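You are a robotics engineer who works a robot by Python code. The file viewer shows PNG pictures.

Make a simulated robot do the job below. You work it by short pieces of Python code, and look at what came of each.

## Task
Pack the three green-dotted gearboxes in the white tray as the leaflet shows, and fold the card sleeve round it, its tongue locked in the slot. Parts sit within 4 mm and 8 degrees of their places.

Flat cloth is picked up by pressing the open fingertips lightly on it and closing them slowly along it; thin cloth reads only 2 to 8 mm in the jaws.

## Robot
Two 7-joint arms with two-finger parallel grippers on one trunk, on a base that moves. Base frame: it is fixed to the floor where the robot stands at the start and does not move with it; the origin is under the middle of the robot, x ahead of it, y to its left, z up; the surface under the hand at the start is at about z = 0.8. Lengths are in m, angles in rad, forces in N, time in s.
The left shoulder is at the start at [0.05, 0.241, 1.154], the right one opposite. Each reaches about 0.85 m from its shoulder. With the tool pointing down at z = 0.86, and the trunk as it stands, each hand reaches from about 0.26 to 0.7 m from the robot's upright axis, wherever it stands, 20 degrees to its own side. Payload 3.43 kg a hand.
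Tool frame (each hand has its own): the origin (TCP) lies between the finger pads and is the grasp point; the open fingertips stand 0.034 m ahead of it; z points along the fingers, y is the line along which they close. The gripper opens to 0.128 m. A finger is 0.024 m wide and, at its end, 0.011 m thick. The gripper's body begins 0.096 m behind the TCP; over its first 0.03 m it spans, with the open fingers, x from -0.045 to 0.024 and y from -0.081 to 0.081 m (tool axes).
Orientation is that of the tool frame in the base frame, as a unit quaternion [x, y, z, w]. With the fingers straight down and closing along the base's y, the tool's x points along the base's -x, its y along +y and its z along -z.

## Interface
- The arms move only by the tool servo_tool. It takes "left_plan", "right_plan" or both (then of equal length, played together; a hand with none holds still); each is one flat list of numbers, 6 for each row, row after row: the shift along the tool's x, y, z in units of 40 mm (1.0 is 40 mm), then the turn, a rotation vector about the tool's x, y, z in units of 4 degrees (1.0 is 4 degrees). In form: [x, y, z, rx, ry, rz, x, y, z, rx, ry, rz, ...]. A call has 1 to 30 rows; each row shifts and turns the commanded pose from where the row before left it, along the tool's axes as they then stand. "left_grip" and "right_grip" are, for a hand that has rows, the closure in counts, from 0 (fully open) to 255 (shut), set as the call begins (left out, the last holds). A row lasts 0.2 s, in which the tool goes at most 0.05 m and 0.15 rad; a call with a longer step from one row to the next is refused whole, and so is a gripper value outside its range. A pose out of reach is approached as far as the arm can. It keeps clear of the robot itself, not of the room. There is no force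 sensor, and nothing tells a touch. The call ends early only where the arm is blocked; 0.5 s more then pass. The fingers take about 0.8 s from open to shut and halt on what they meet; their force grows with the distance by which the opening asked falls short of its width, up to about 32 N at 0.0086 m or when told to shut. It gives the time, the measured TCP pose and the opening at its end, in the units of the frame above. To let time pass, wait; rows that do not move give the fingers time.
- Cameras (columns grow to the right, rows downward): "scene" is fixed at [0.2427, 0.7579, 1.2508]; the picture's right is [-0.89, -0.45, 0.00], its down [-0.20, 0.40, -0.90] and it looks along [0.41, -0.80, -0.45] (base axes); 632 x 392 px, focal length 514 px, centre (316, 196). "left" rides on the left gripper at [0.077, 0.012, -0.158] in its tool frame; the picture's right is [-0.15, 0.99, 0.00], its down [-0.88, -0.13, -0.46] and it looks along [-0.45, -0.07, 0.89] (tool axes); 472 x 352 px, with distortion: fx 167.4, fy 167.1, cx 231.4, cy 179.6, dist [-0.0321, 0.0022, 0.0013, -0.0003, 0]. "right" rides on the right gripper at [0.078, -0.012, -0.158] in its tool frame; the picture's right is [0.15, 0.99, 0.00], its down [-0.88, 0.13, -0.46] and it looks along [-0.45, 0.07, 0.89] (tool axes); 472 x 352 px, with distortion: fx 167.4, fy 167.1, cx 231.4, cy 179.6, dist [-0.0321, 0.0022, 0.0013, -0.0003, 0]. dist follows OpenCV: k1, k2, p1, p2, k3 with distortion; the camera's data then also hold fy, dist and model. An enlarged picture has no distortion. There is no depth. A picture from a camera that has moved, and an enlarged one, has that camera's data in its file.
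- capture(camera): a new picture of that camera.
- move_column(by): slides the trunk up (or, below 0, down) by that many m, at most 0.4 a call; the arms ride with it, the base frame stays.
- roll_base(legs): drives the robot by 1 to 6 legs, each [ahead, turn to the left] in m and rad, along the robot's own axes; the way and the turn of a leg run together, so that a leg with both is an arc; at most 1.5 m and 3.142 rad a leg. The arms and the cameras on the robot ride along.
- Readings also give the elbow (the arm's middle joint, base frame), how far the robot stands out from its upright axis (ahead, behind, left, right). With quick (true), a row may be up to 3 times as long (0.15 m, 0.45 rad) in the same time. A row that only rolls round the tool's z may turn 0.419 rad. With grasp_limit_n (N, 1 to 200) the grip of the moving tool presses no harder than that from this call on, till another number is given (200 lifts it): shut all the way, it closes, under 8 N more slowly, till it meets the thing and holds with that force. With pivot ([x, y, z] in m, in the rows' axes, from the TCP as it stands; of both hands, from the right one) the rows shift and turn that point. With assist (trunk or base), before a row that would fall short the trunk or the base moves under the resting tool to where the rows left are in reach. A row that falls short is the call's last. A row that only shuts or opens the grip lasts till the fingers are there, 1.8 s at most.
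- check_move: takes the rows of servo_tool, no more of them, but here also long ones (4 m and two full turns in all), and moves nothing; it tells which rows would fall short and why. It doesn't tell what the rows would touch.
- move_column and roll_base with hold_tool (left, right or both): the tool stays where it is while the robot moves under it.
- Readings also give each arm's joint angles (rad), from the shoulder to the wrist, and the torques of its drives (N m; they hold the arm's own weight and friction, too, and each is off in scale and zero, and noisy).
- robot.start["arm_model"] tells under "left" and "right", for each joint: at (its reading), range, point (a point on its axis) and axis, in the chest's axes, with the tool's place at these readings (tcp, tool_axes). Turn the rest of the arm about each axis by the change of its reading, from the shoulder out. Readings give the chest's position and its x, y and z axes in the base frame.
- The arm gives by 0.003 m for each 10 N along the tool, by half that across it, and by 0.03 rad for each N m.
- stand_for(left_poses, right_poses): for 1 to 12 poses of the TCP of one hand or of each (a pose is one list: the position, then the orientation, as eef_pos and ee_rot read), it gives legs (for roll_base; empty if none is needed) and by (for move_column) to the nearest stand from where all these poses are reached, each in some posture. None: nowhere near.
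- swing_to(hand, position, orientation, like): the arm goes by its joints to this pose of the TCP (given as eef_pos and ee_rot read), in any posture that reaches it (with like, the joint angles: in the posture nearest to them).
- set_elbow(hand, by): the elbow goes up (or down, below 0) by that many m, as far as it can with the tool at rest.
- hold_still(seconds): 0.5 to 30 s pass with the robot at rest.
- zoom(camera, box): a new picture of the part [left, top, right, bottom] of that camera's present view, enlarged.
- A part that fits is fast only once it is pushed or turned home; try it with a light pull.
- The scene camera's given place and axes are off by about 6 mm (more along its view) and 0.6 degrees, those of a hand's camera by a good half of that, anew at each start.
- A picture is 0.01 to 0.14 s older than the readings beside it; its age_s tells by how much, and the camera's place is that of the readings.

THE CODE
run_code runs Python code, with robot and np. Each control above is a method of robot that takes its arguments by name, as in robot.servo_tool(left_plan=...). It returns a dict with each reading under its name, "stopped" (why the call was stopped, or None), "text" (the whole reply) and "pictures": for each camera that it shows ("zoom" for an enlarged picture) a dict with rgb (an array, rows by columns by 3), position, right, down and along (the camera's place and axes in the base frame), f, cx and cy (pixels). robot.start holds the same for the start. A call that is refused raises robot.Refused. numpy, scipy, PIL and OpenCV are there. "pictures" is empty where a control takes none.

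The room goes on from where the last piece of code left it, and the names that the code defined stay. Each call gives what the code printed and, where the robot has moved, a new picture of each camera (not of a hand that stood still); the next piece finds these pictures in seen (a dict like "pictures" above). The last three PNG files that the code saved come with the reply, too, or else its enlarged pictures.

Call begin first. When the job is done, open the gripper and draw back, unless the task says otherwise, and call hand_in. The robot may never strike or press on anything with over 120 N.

Request:
begin()

```text
The code runs in /workdir/runs/start0.
t: 0.0
left_eef_pos: [0.482, 0.2243, 1.0904]
left_ee_rot: [0.0, 1.0, 0.001, 0.0]
left_grip_width: 0.1281
left_joint angles: [1.812, 0.709, -1.367, 1.541, -1.388, 1.932, -2.255]
left_joint torques: [9.5, -0.82, 4.79, -1.18, -0.01, -0.04, 0.01]
left_elbow: [0.29, 0.4274, 1.2153]
right_eef_pos: [0.3406, -0.1491, 1.0966]
right_ee_rot: [0.0, 1.0, 0.0, 0.0]
right_grip_width: 0.1278
right_joint angles: [1.705, 0.654, -1.089, 2.039, -1.192, 2.011, -1.646]
right_joint torques: [11.3, 0.25, 5.49, -2.01, 0.08, -0.02, 0.13]
right_elbow: [0.3028, -0.4162, 1.1948]
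trunk travel left (down, up): [-0.325, 0.076]
robot x, y, heading: [0.0002, 0.0009, 0.001]
stands out: [0.53, 0.28, 0.496, 0.485]
chest position: [0.0, 0.0006, 1.1536]
chest axes: [[1.0, 0.0, 0.0], [0.0, 1.0, 0.0], [0.0, 0.0, 1.0]]
at 0 s; pictures: scene, right, left
```

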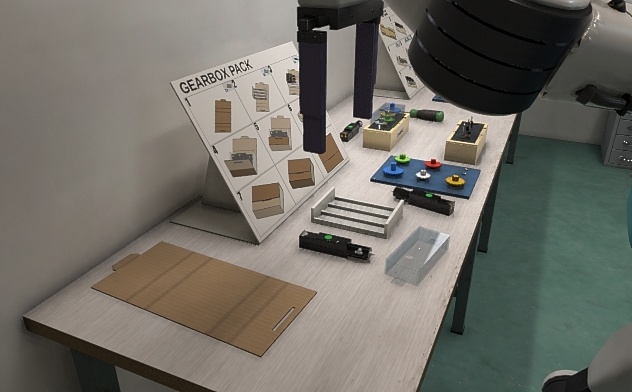

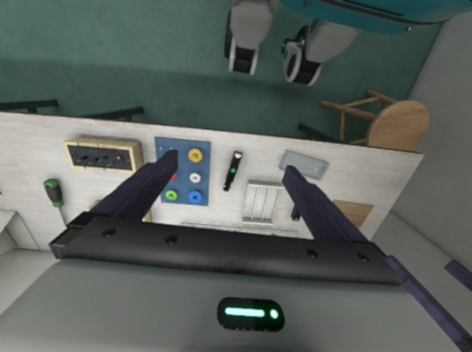

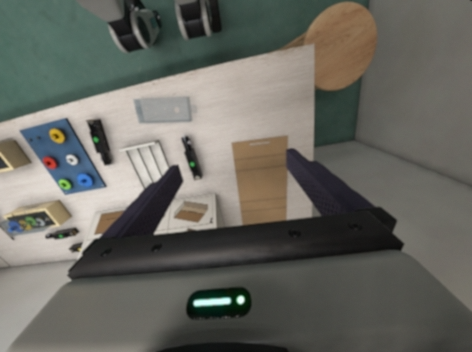

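```python
import os, json
from PIL import Image
print(robot.start.keys())
print(robot.start['arm_model'])
def save(p,name,scale=1):
    im=Image.fromarray(p['rgb'] if isinstance(p,dict) else p)
    if scale!=1: im=im.resize((int(im.width*scale),int(im.height*scale)),Image.LANCZOS)
    im.save(name)
r=robot.zoom(camera='scene',box=[160,30,360,250])
print(r['text'])
p=r['pictures']['zoom']; print(p['rgb'].shape,{k:v for k,v in p.items() if k!='rgb'})
save(p,'z1.png')
r=robot.zoom(camera='scene',box=[280,160,480,300]);save(r['pictures']['zoom'],'z2.png')
r=robot.zoom(camera='scene',box=[80,220,330,370]);save(r['pictures']['zoom'],'z3.png')
```

```text
dict_keys(['stopped', 'text', 't', 'left_eef_pos', 'left_ee_rot', 'left_grip_width', 'left_joint angles', 'left_joint torques', 'left_elbow', 'right_eef_pos', 'right_ee_rot', 'right_grip_width', 'right_joint angles', 'right_joint torques', 'right_elbow', 'trunk travel left (down, up)', 'robot x, y, heading', 'stands out', 'chest position', 'chest axes', 'pictures', 'arm_model'])
{'left': {'at': [1.8113, 0.70895, -1.36642, 1.54078, -1.38736, 1.93243, -2.25514], 'range': [[-1.15192, 2.96706], [-0.40143, 2.56563], [-2.56563, 2.56563], [0.03491, 2.51327], [-2.86234, 2.86234], [-2.00713, 2.00713], [-3.00197, 3.00197]], 'point': [[0.05, 0.1768, 0.0], [0.05, 0.2412, 0.0], [0.1186, 0.3017, 0.0168], [0.29, 0.4281, 0.063], [0.3612, 0.3721, 0.1004], [0.4821, 0.2245, 0.1727], [0.4821, 0.2245, 0.1177]], 'axis': [[0.0, -1.0, 0.0], [-0.2382, 0.0, 0.9712], [-0.7372, -0.651, -0.1808], [0.3615, -0.154, -0.9195], [-0.5926, 0.7234, -0.3542], [0.7737, 0.6336, -0.0004], [0.0001, 0.0005, 1.0]], 'slides': [False, False, False, False, False, False, False], 'tcp': [0.4821, 0.2244, -0.0633], 'tool_axes': [[-1.0, -0.0018, 0.0001], [-0.0018, 1.0, -0.0005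], [-0.0001, -0.0005, -1.0]]}, 'right': {'at': [1.70554, 0.65432, -1.08874, 2.03872, -1.19171, 2.00992, -1.64497], 'range': [[-1.15192, 2.96706], [-0.40143, 2.56563], [-2.56563, 2.56563], [0.03491, 2.51327], [-2.86234, 2.86234], [-2.00713, 2.00713], [-3.00197, 3.00197]], 'point': [[0.05, -0.1767, 0.0], [0.05, -0.2411, 0.0], [0.1231, -0.2978, 0.0099], [0.3032, -0.4158, 0.0437], [0.3279, -0.3337, 0.0913], [0.3415, -0.1497, 0.1784], [0.3415, -0.1496, 0.1234]], 'axis': [[0.0, -1.0, 0.0], [0.1343, 0.0, -0.9909], [0.7863, -0.6086, 0.1066], [-0.3986, -0.3679, 0.8401], [0.0667, 0.902, 0.4266], [-0.9973, 0.0739, -0.0003], [0.0004, 0.0016, -1.0]], 'slides': [False, False, False, False, False, False, False], 'tcp': [0.3416, -0.1493, -0.0576], 'tool_axes': [[-1.0, -0.0003, -0.0004], [-0.0003, 1.0, 0.0016], [0.0004, 0.0016, -1.0]]}}
1.78 times; it has an f, cx and cy of its own
(392, 632, 3) {'position': array([0.2427, 0.7579, 1.2508]), 'right': array([-0.8906, -0.4548,  0.    ]), 'down': array([-0.2026,  0.3968, -0.8953]), 'along': array([ 0.4072, -0.7973, -0.4455]), 'f': 916.3, 'cx': 415.8, 'cy': 295.8, 'age_s': 0.052}
at 0 s; pictures: z1.png, z2.png, z3.png
```

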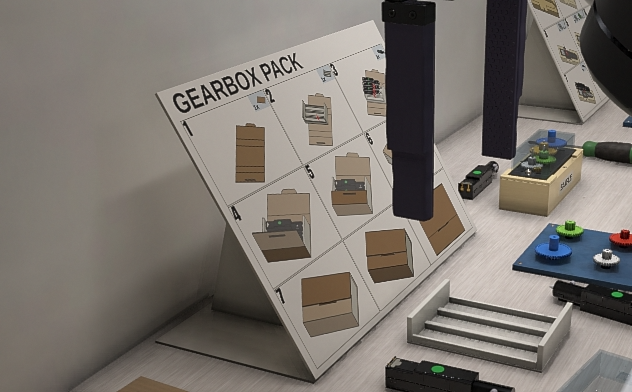

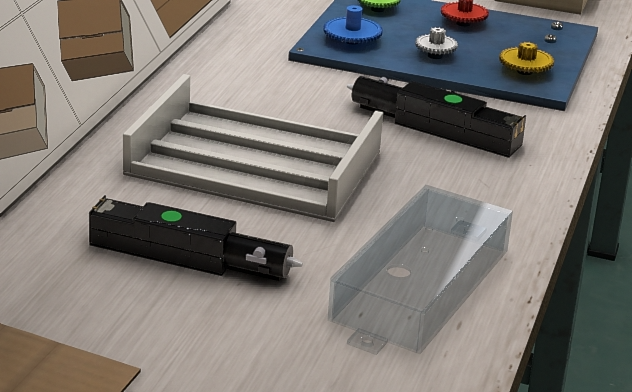

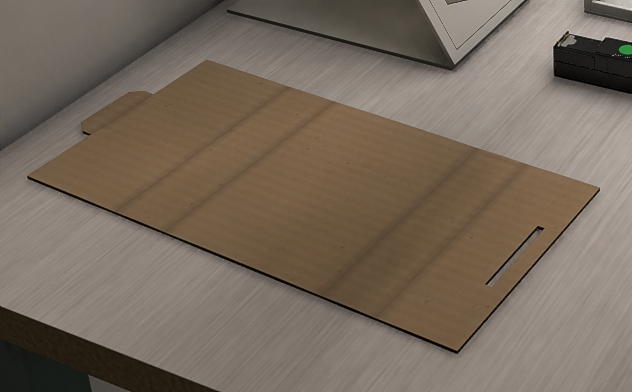

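```python
r=robot.zoom(camera='scene',box=[195,65,305,135]);save(r['pictures']['zoom'],'z1.png',1.5)
r=robot.zoom(camera='scene',box=[205,110,315,180]);save(r['pictures']['zoom'],'z2.png',1.5)
r=robot.zoom(camera='scene',box=[235,140,355,225]);save(r['pictures']['zoom'],'z3.png',1.5)
```

```text
at 0 s; pictures: z1.png, z2.png, z3.png
```

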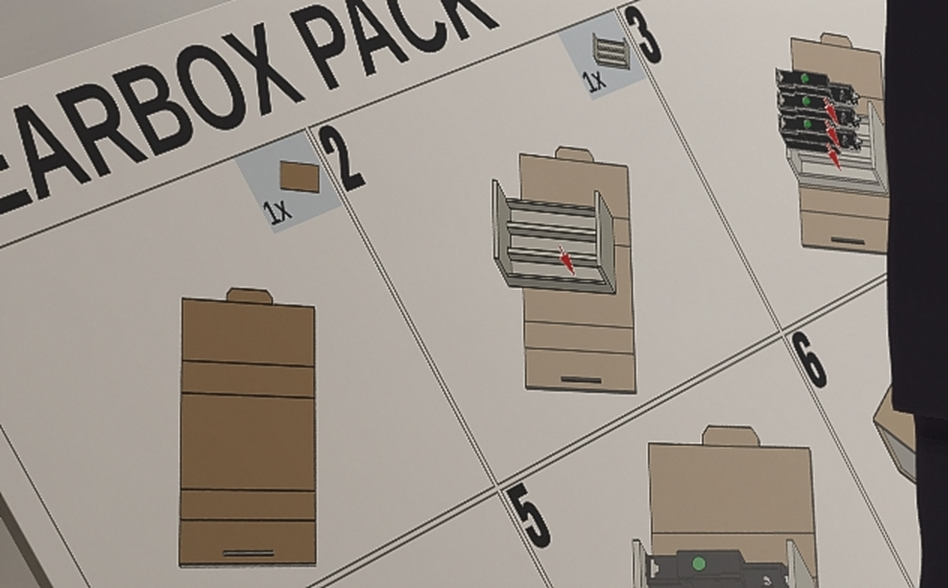

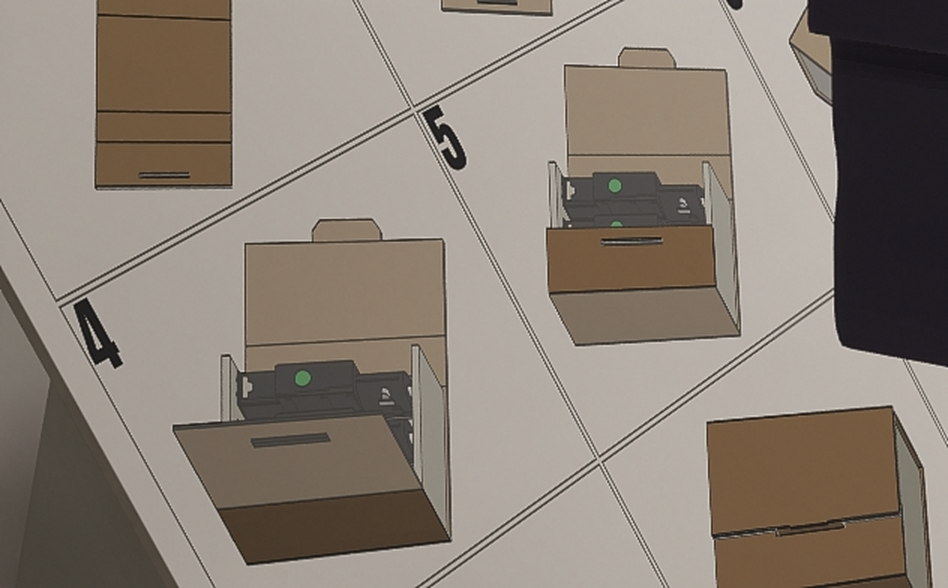

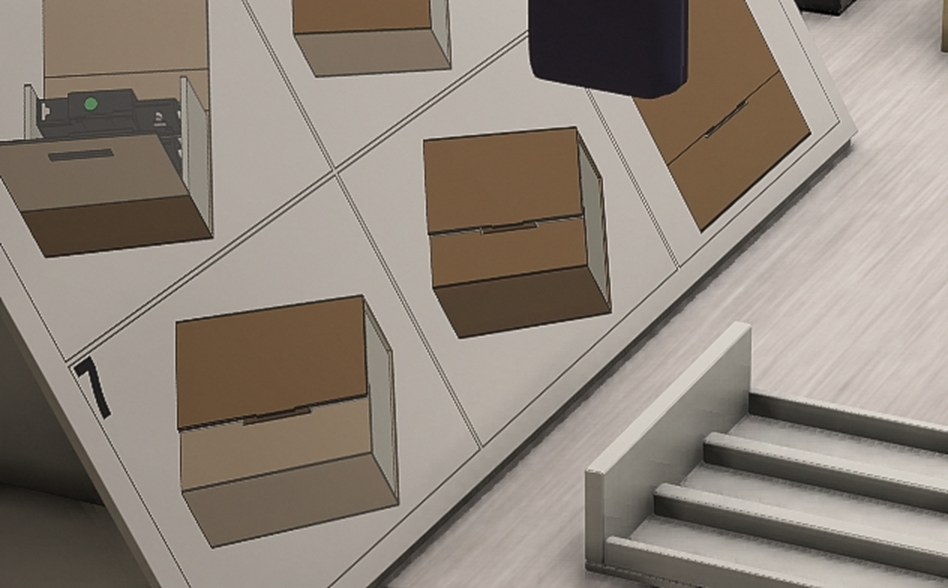

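```python
import cv2
from scipy.spatial.transform import Rotation as Rot, Slerp
np.set_printoptions(precision=4,suppress=True,linewidth=160)
def ray(p,u,v):
    if p.get('dist') is not None and np.any(np.array(p['dist'])!=0):
        K=np.array([[p['f'],0,p['cx']],[0,p.get('fy',p['f']),p['cy']],[0,0,1]])
        x,y=cv2.undistortPoints(np.array([[[u,v]]],float),K,np.array(p['dist'],float))[0,0]
    else:
        x=(u-p['cx'])/p['f'];y=(v-p['cy'])/p.get('fy',p['f'])
    d=np.array(p['along'])+x*np.array(p['right'])+y*np.array(p['down'])
    return np.array(p['position']),d/np.linalg.norm(d)
def onz(p,u,v,z=0.8):
    o,d=ray(p,u,v);return o+d*(z-o[2])/d[2]
def proj(p,X):
    X=np.atleast_2d(np.array(X,float))-np.array(p['position'])
    c=np.stack([X@np.array(p['right']),X@np.array(p['down']),X@np.array(p['along'])],1)
    K=np.array([[p['f'],0,p['cx']],[0,p.get('fy',p['f']),p['cy']],[0,0,1]])
    d=np.array(p['dist'],float) if p.get('dist') is not None else np.zeros(5)
    return cv2.projectPoints(c,np.zeros(3),np.zeros(3),K,d)[0][:,0]
def tri(obs):
    A=np.zeros((3,3));b=np.zeros(3)
    for p,u,v in obs:
        o,d=ray(p,u,v);M=np.eye(3)-np.outer(d,d);A+=M;b+=M@o
    X=np.linalg.solve(A,b)
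    return X,[float(np.linalg.norm(np.cross(X-ray(p,u,v)[0],ray(p,u,v)[1]))) for p,u,v in obs]
def ortho(p,x0,x1,y0,y1,z=0.8,res=0.0005):
    # top view: up=+x, left=+y
    xs=np.arange(x1,x0,-res);ys=np.arange(y1,y0,-res)
    XX,YY=np.meshgrid(xs,ys,indexing='ij')
    uv=proj(p,np.stack([XX.ravel(),YY.ravel(),np.full(XX.size,z)],1)).astype(np.float32)
    return cv2.remap(p['rgb'],uv[:,0].reshape(XX.shape),uv[:,1].reshape(XX.shape),cv2.INTER_CUBIC)
S0=robot.start['pictures']
print({k:v for k,v in S0['left'].items() if k!='rgb'})
sc=S0['scene']
for n,(u,v) in dict(c1=(91,288),c2=(162,242),c3=(317,292),c4=(261,356),tongue=(118,262),lf1=(259,244),lf2=(349,164),tray1=(311,222),tray2=(386,239),tray3=(402,220),g1=(330,238),g2=(423,196),g3=(352,124),tabL=(24,318),tabN=(419,392),tab3=(490,200)).items():
    print(n,onz(sc,u,v))
save(ortho(sc,0.2,0.95,-0.6,0.55,res=0.001),'o1.png')
save(ortho(S0['left'],0.2,0.95,-0.6,0.55,res=0.001),'o2.png')
save(ortho(S0['right'],0.2,0.95,-0.6,0.55,res=0.001),'o3.png')
```

```text
{'position': array([0.4057, 0.2359, 1.2489]), 'right': array([ 0.1445,  0.9895, -0.0003]), 'down': array([ 0.8802, -0.1285,  0.4568]), 'along': array([ 0.452 , -0.0663, -0.8895]), 'f': 167.4, 'cx': 231.4, 'cy': 179.6, 'fy': 167.1, 'dist': array([-0.0321,  0.0022,  0.0013, -0.0003,  0.    ]), 'model': 'radial', 'age_s': 0.033}
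c1 [0.8088 0.3654 0.8   ]
c2 [0.8052 0.2213 0.8   ]
c3 [0.5132 0.2251 0.8   ]
c4 [0.5163 0.3686 0.8   ]
tongue [0.8252 0.2983 0.8   ]
lf1 [0.6577 0.153  0.8   ]
lf2 [ 0.6621 -0.2265  0.8   ]
tray1 [0.6153 0.048  0.8   ]
tray2 [0.4758 0.0423 0.8   ]
tray3 [ 0.4729 -0.0329  0.8   ]
g1 [0.5612 0.0823 0.8   ]
g2 [ 0.4673 -0.1446  0.8   ]
g3 [ 0.7682 -0.4878  0.8   ]
tabL [0.8353 0.453  0.8   ]
tabN [0.3296 0.3355 0.8   ]
tab3 [ 0.3466 -0.1867  0.8   ]
at 0 s; pictures: o1.png, o2.png, o3.png
```

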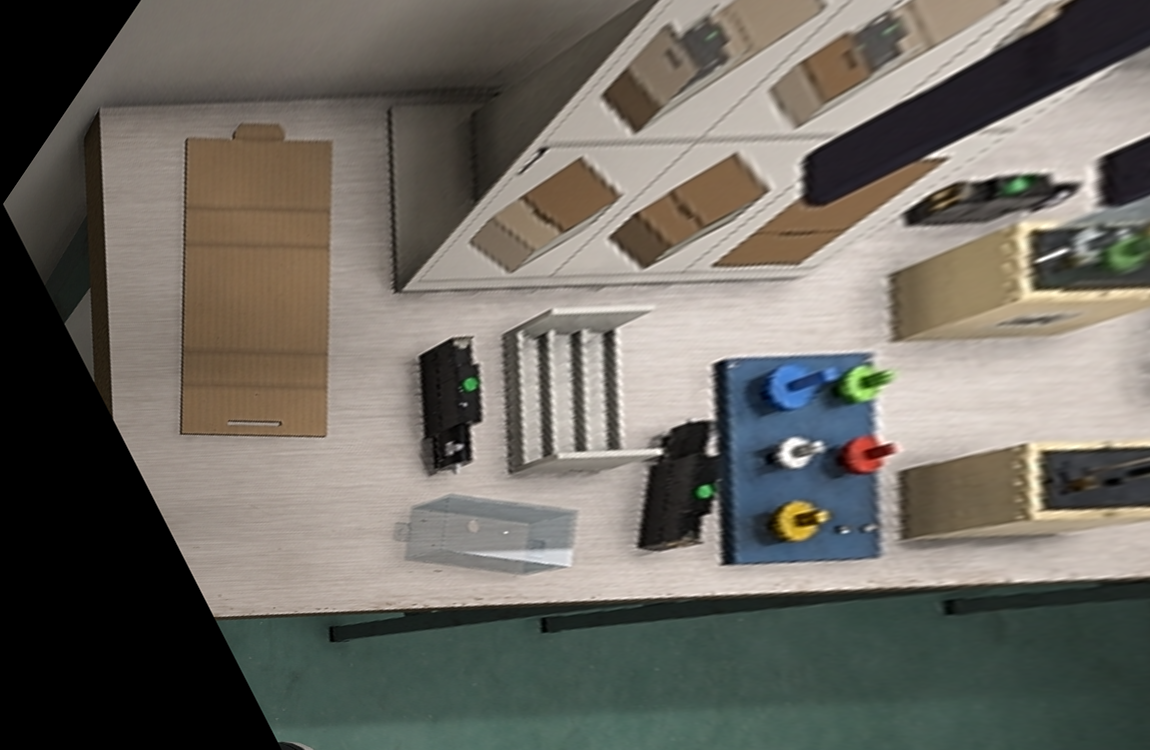

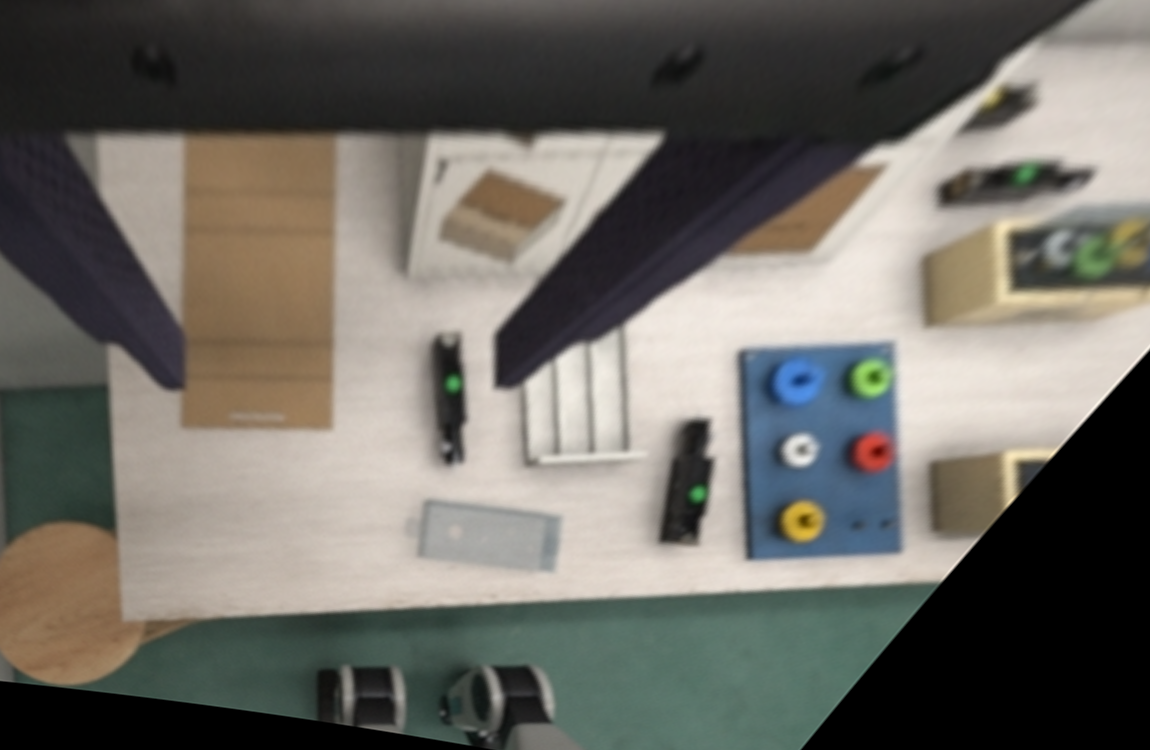

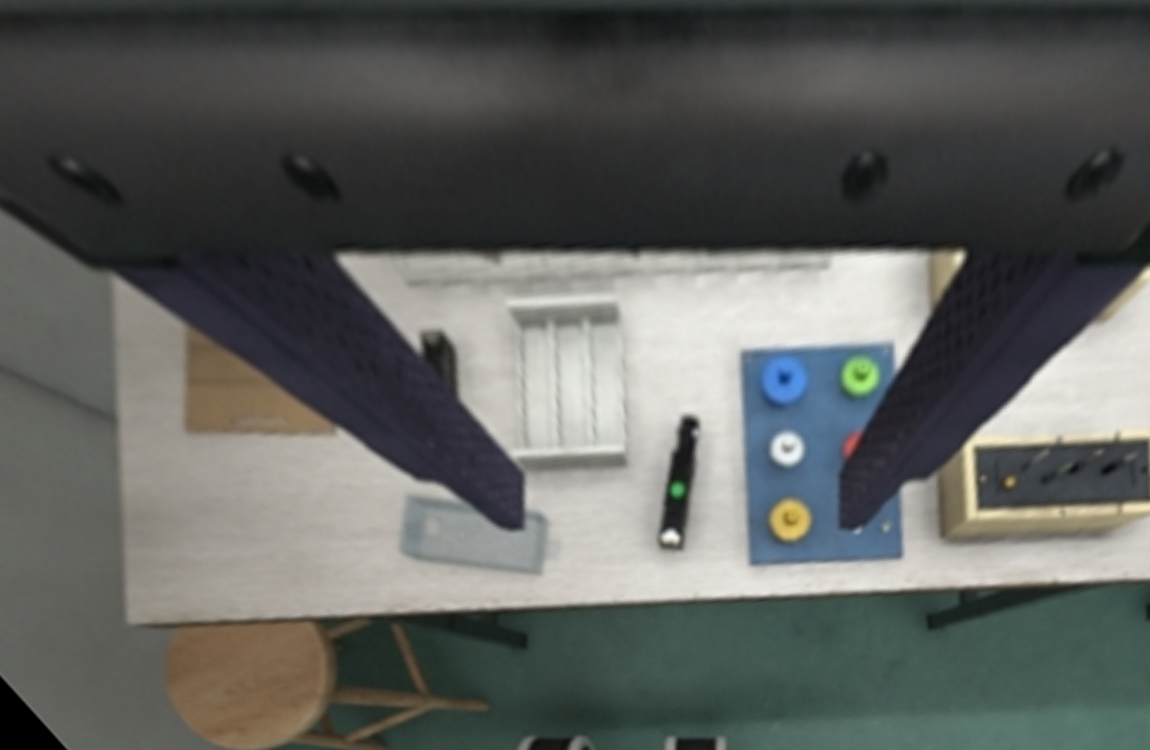

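```python
ST={k:v for k,v in robot.start.items()}
def upd(r):
    for k,v in r.items():
        if k not in('pictures',): ST[k]=v
    return r
def pose(h): return np.array(ST[h+'_eef_pos'],float),Rot.from_quat(ST[h+'_ee_rot'])
DOWN=Rot.from_quat([0,1,0,0])
def Rz(d): return Rot.from_euler('z',d,degrees=True)
def Ry(d): return Rot.from_euler('y',d,degrees=True)
def Rx(d): return Rot.from_euler('x',d,degrees=True)
def rows_from(p0,R0,poses):
    rows=[]
    for p,R in poses:
        d=R0.inv().apply(np.array(p)-p0)/0.04
        w=(R0.inv()*R).as_rotvec()/np.radians(4)
        rows.append(list(d)+list(w));p0,R0=np.array(p),R
    return rows
def interp(p0,R0,p1,R1,step=0.03,astep=0.1,n=None):
    p1=np.array(p1,float)
    a=(R0.inv()*R1).magnitude()
    if n is None: n=max(1,int(np.ceil(max(np.linalg.norm(p1-p0)/step,a/astep))))
    w=(R0.inv()*R1).as_rotvec()
    return [(p0+(p1-p0)*t,R0*Rot.from_rotvec(w*t)) for t in np.arange(1,n+1)/n]
def path(h,wps,step=0.03,astep=0.1):
    p,R=pose(h);out=[]
    for w in wps:
        p1,R1=w[0],w[1]
        if R1 is None:R1=R
        out+=interp(p,R,p1,R1,w[2] if len(w)>2 else step,astep);p,R=np.array(p1,float),R1
    return out
def show(h):
    p,R=pose(h);print(h,'pos',p,'z',R.apply([0,0,1]),'y',R.apply([0,1,0]),'grip',ST[h+'_grip_width'],'t',ST['t'])
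def play(h,poses,grip=None,**kw):
    p,R=pose(h);rows=rows_from(p,R,poses)
    for i in range(0,len(rows),30):
        a={h+'_plan':[float(x) for row in rows[i:i+30] for x in row]}
        if grip is not None:a[h+'_grip']=int(grip)
        r=upd(robot.servo_tool(**a,**kw))
        if r['stopped']:
            print('STOPPED',r['stopped']);return r
    return r
def go(h,wps,grip=None,step=0.03,astep=0.1,quiet=False,**kw):
    r=play(h,path(h,wps,step,astep),grip,**kw)
    if not quiet: show(h)
    return r
def chk(h,wps,step=0.1,astep=0.3):
    p,R=pose(h);rows=rows_from(p,R,path(h,wps,step,astep))
    r=robot.check_move(**{h+'_plan':[float(x) for row in rows for x in row]});print(r['text']);return r
def grip(h,c,**kw):
    r=upd(robot.servo_tool(**{h+'_plan':[0]*6,h+'_grip':int(c)},**kw));print(h,'grip',ST[h+'_grip_width'],r['stopped']);return r
def zoom(c,box,name=None,scale=1):
    p=robot.zoom(camera=c,box=[int(b) for b in box])['pictures']['zoom']
    if name: save(p,name,scale)
    return p
def cap(c): return robot.capture(camera=c)['pictures'][c]
Rv=Ry(-35)*DOWN
print(Rv.apply([0,0,1]))
chk('right',[([0.50,-0.06,1.08],Rv)])
```

```text
[ 0.5736  0.     -0.8192]
every row is in reach
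at 0 s; pictures: scene
```

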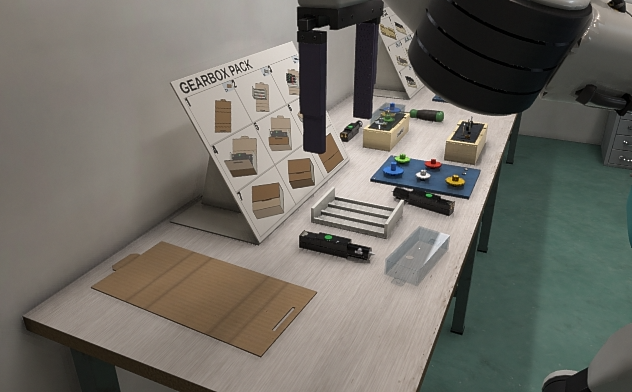

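```python
Rv=Ry(-42)*DOWN
go('right',[([0.58,-0.04,1.07],Rv)])
p=cap('right');save(p,'a.png',2)
```

```text
right pos [ 0.5804 -0.0407  1.0713] z [ 0.667  -0.0007 -0.7451] y [0.0019 1.     0.0007] grip 0.1278 t 2.3
at 2 s; pictures: scene, right, a.png
```

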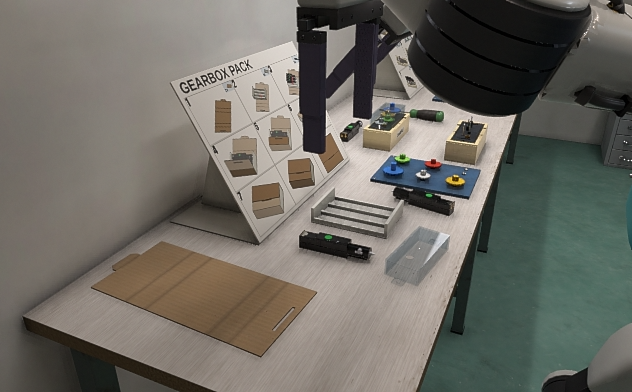

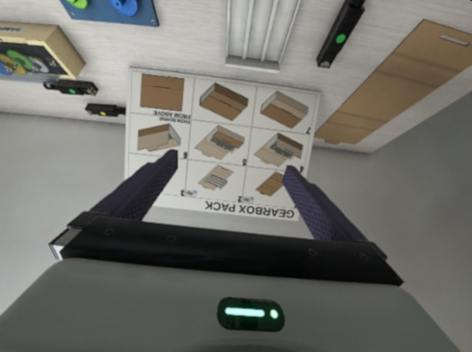

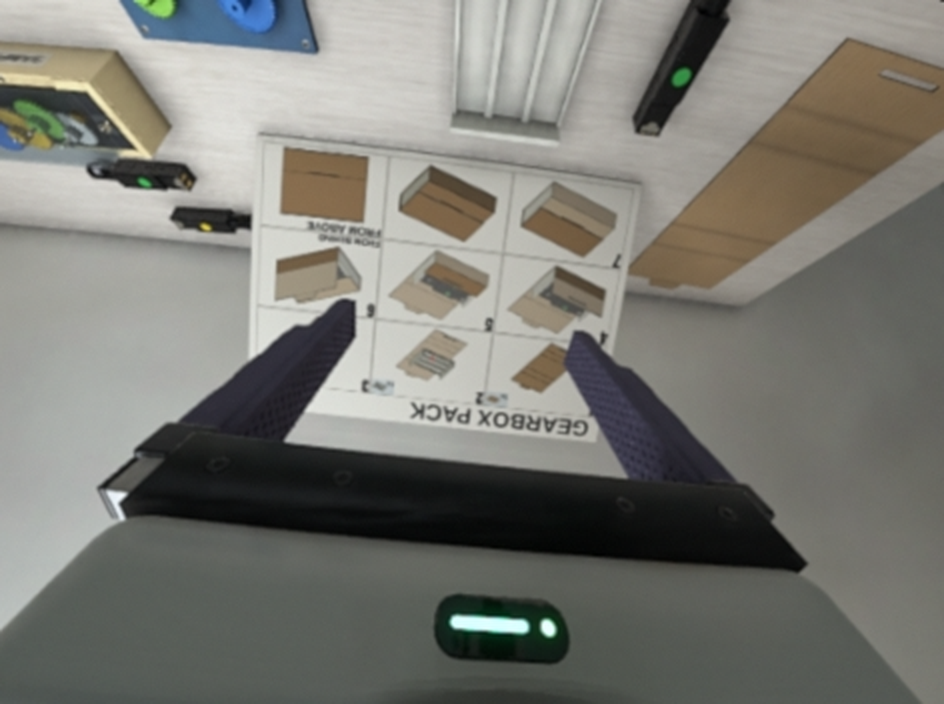

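```python
go('right',[([0.60,-0.05,1.11],Ry(-55)*DOWN)])
p=cap('right');save(p['rgb'][::-1,::-1].copy(),'a.png',2)
def zr(c,box,name,scale=1):
    p=zoom(c,box);save(p['rgb'][::-1,::-1].copy(),name,scale);return p
zr('right',[115,20,335,190],'b.png',2)
```

```text
right pos [ 0.5997 -0.0484  1.1107] z [ 0.822   0.0053 -0.5695] y [-0.0028  1.      0.0053] grip 0.1278 t 3.3
at 3 s; pictures: scene, right, a.png, b.png
```

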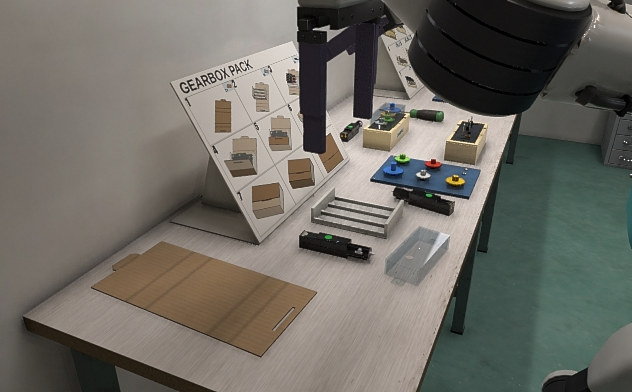

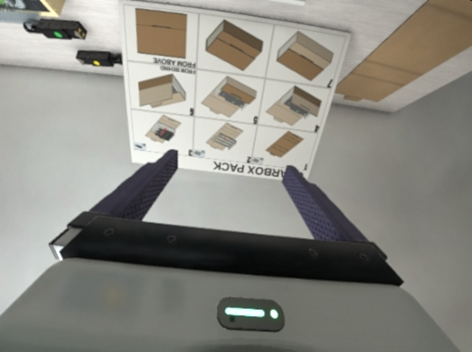

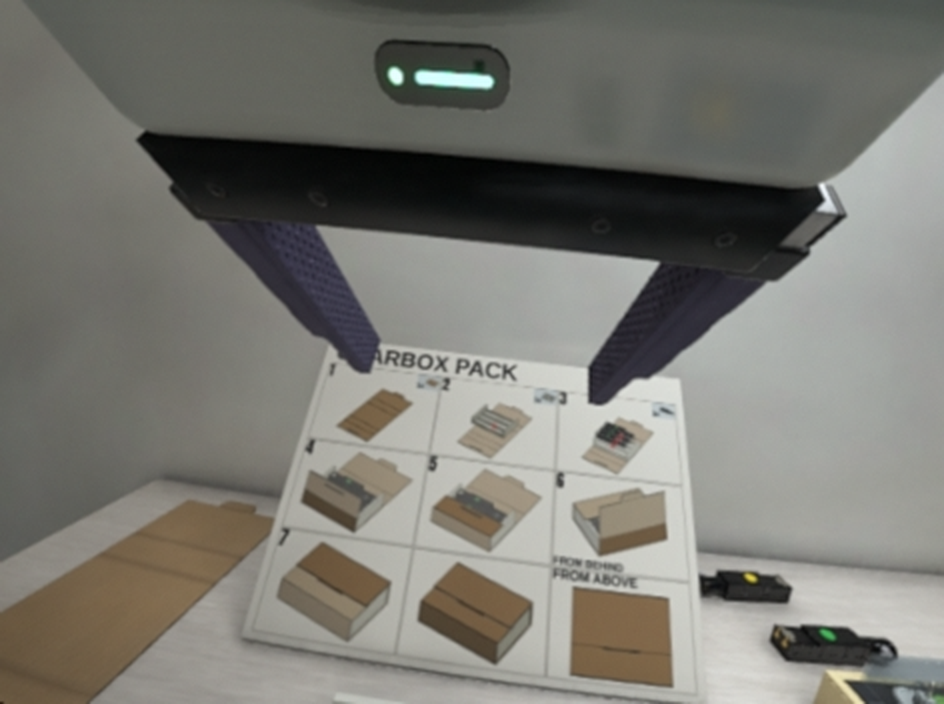

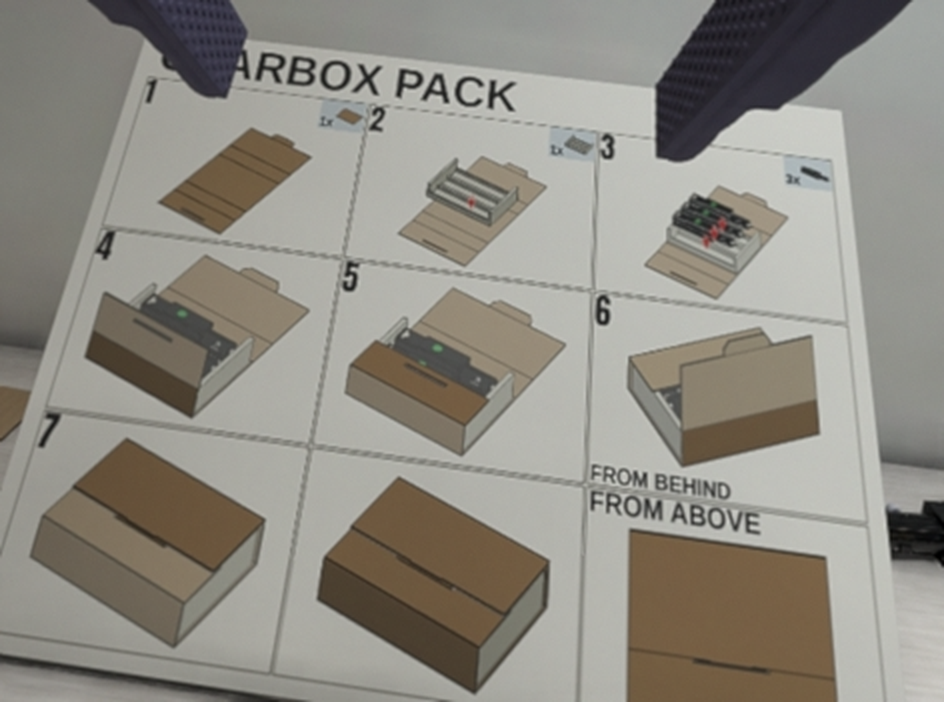

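```python
zr('right',[125,100,200,158],'a.png',2)
zr('right',[130,62,205,120],'b.png',2)
zr('right',[195,66,270,124],'c.png',2)
```

```text
at 3 s; pictures: a.png, b.png, c.png
```

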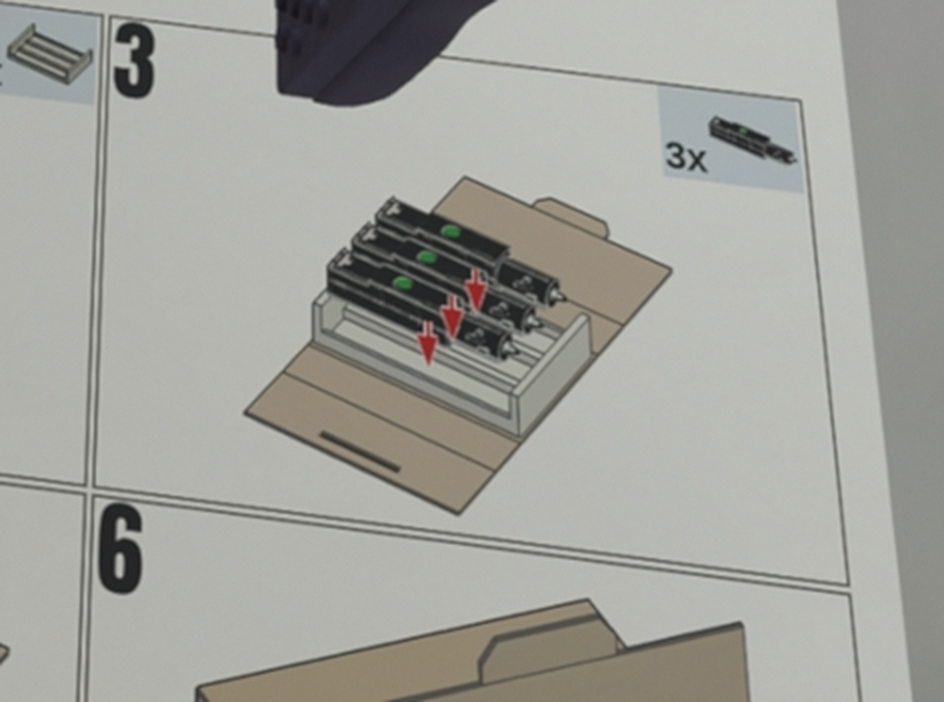

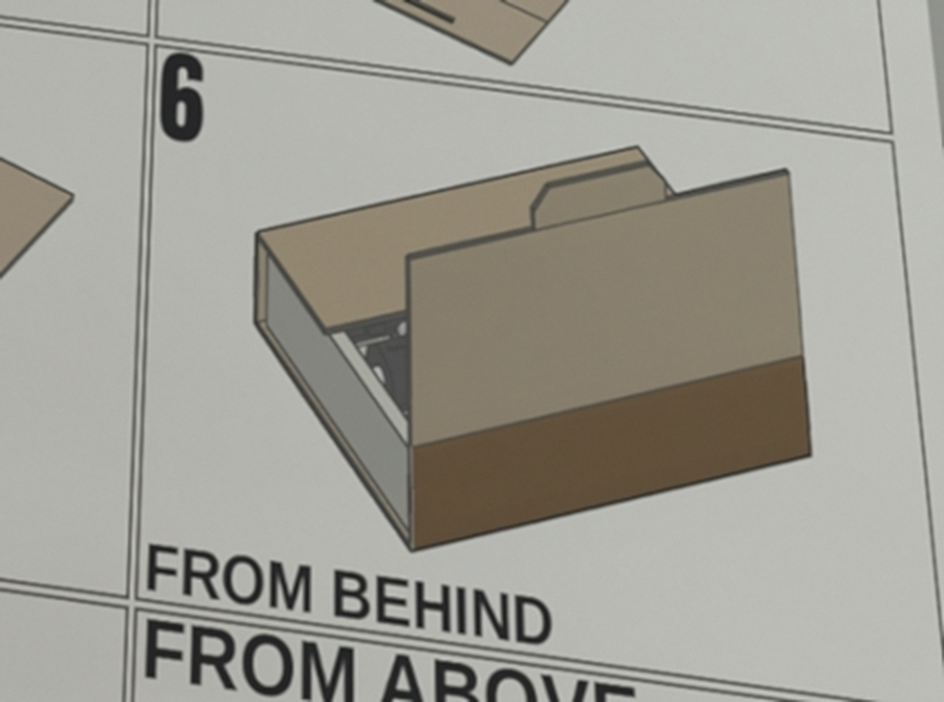

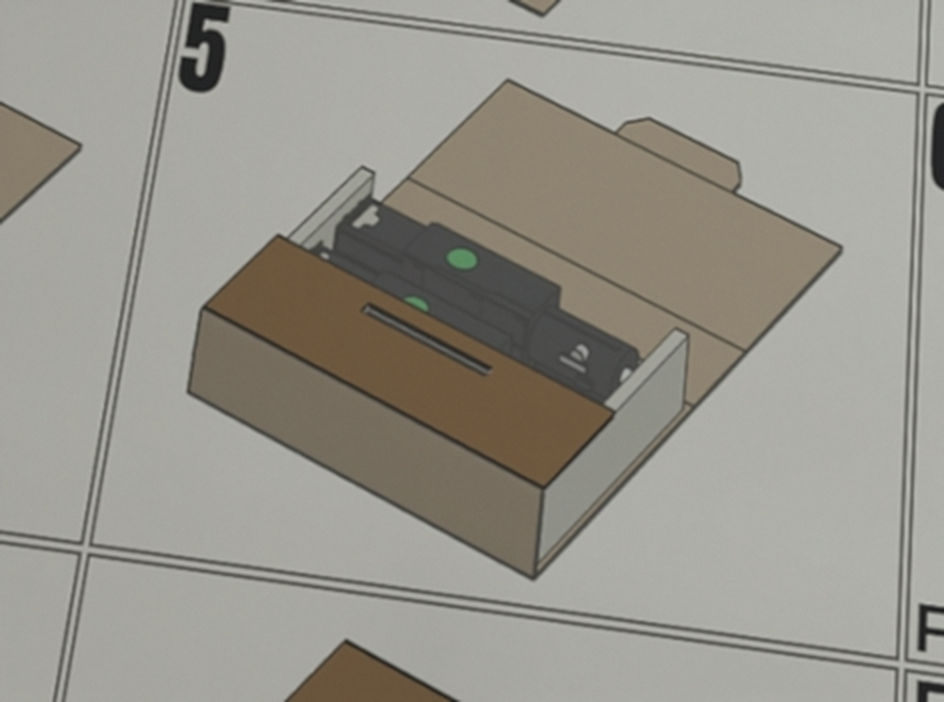

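```python
zr('right',[190,110,265,168],'a.png',2)
zr('right',[258,76,333,134],'b.png',2)
zr('right',[130,5,270,80],'c.png',2)
```

```text
at 3 s; pictures: a.png, b.png, c.png
```

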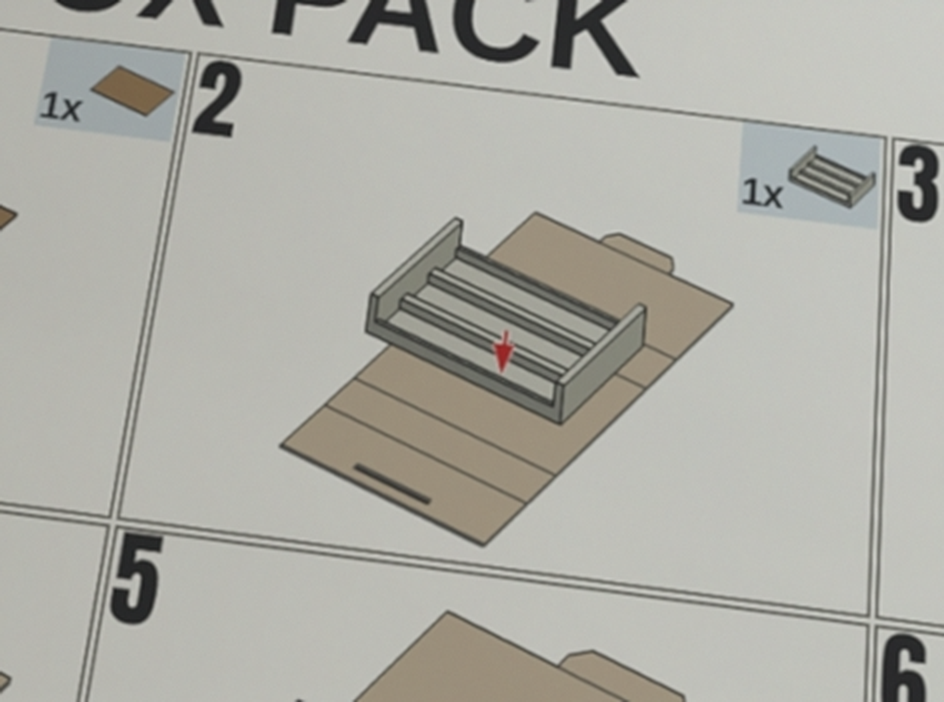

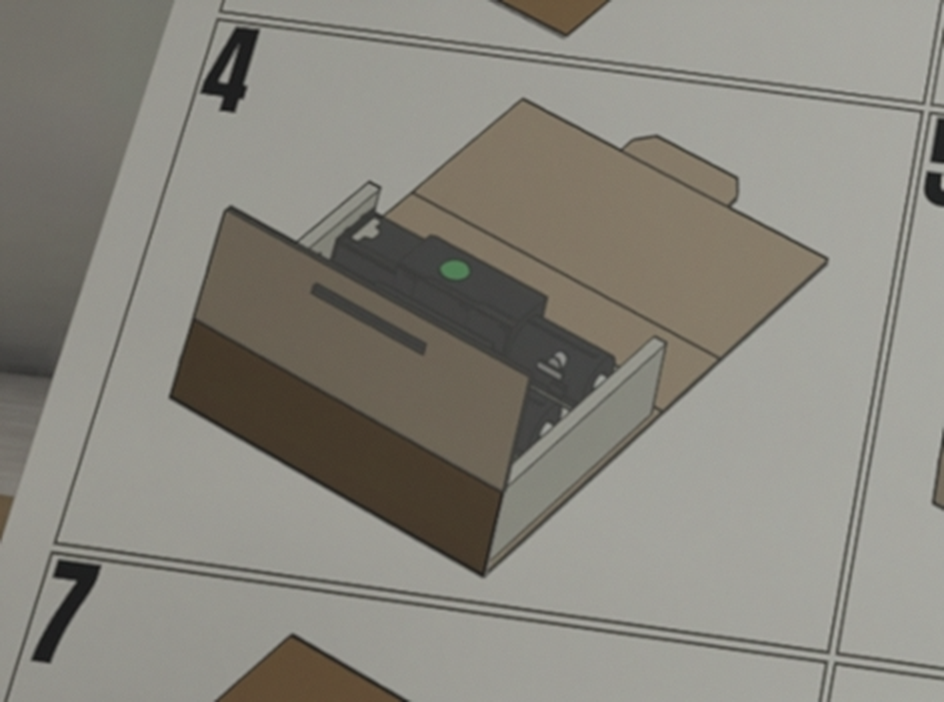

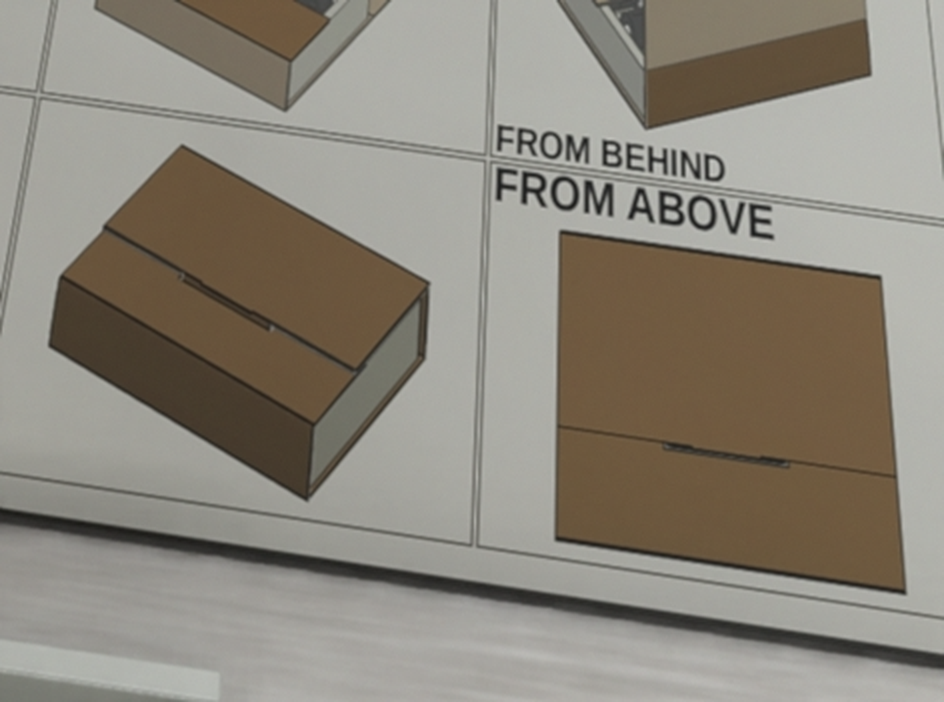

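```python
go('right',[([0.50,-0.10,1.05],DOWN),([0.54,-0.05,0.97],DOWN)])
chk('left',[([0.66,0.30,0.98],Ry(-10)*DOWN)])
go('left',[([0.66,0.30,0.98],Ry(-10)*DOWN)])
pl=zr('left',[130,40,350,240],'a.png',2)
pr=zr('right',[130,30,350,230],'b.png',2)
```

```text
right pos [ 0.5395 -0.0516  0.9675] z [-0.    -0.006 -1.   ] y [ 0.006  1.    -0.006] grip 0.1278 t 6.6
every row is in reach
left pos [0.6596 0.3035 0.9781] z [ 0.1753  0.0023 -0.9845] y [-0.0042  1.      0.0016] grip 0.1281 t 8.8
at 9 s; pictures: scene, right, left, a.png, b.png
```

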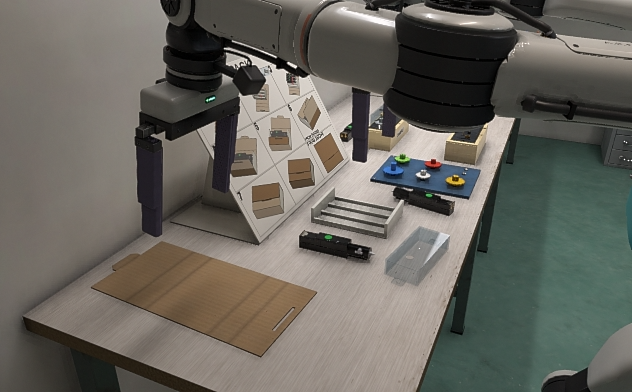

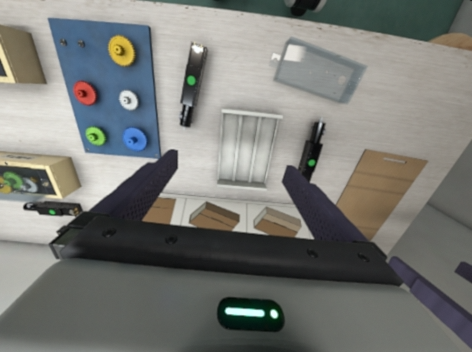

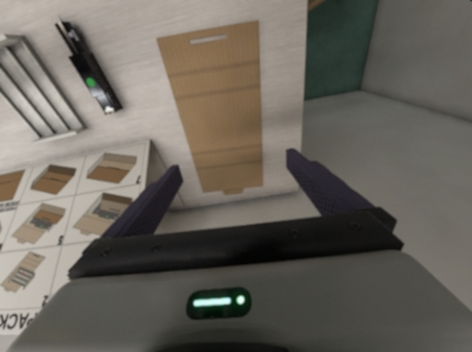

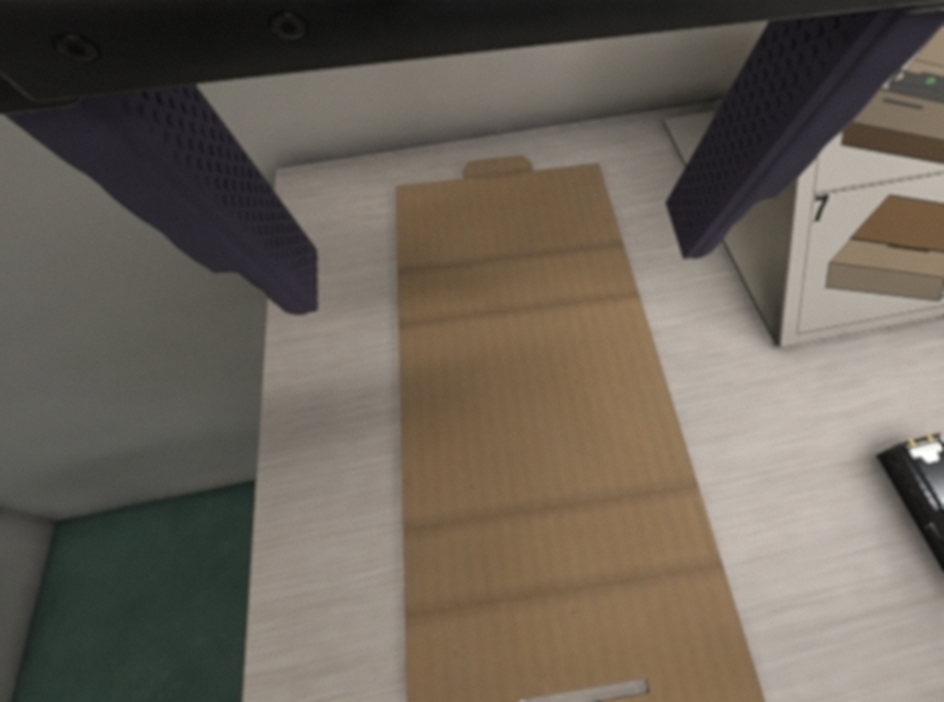

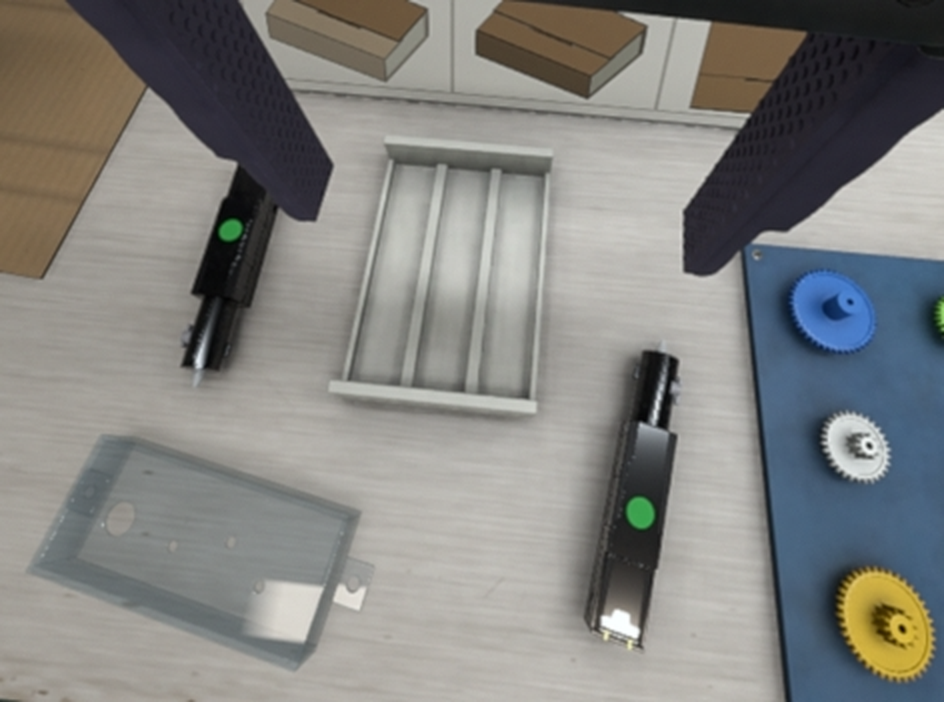

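```python
s1=zoom('scene',[220,295,325,360],'a.png',1.5)
s2=zoom('scene',[85,235,190,300],'b.png',1.5)
l1=zr('left',[195,160,275,220],'c.png',2)
```

```text
at 9 s; pictures: a.png, b.png, c.png
```

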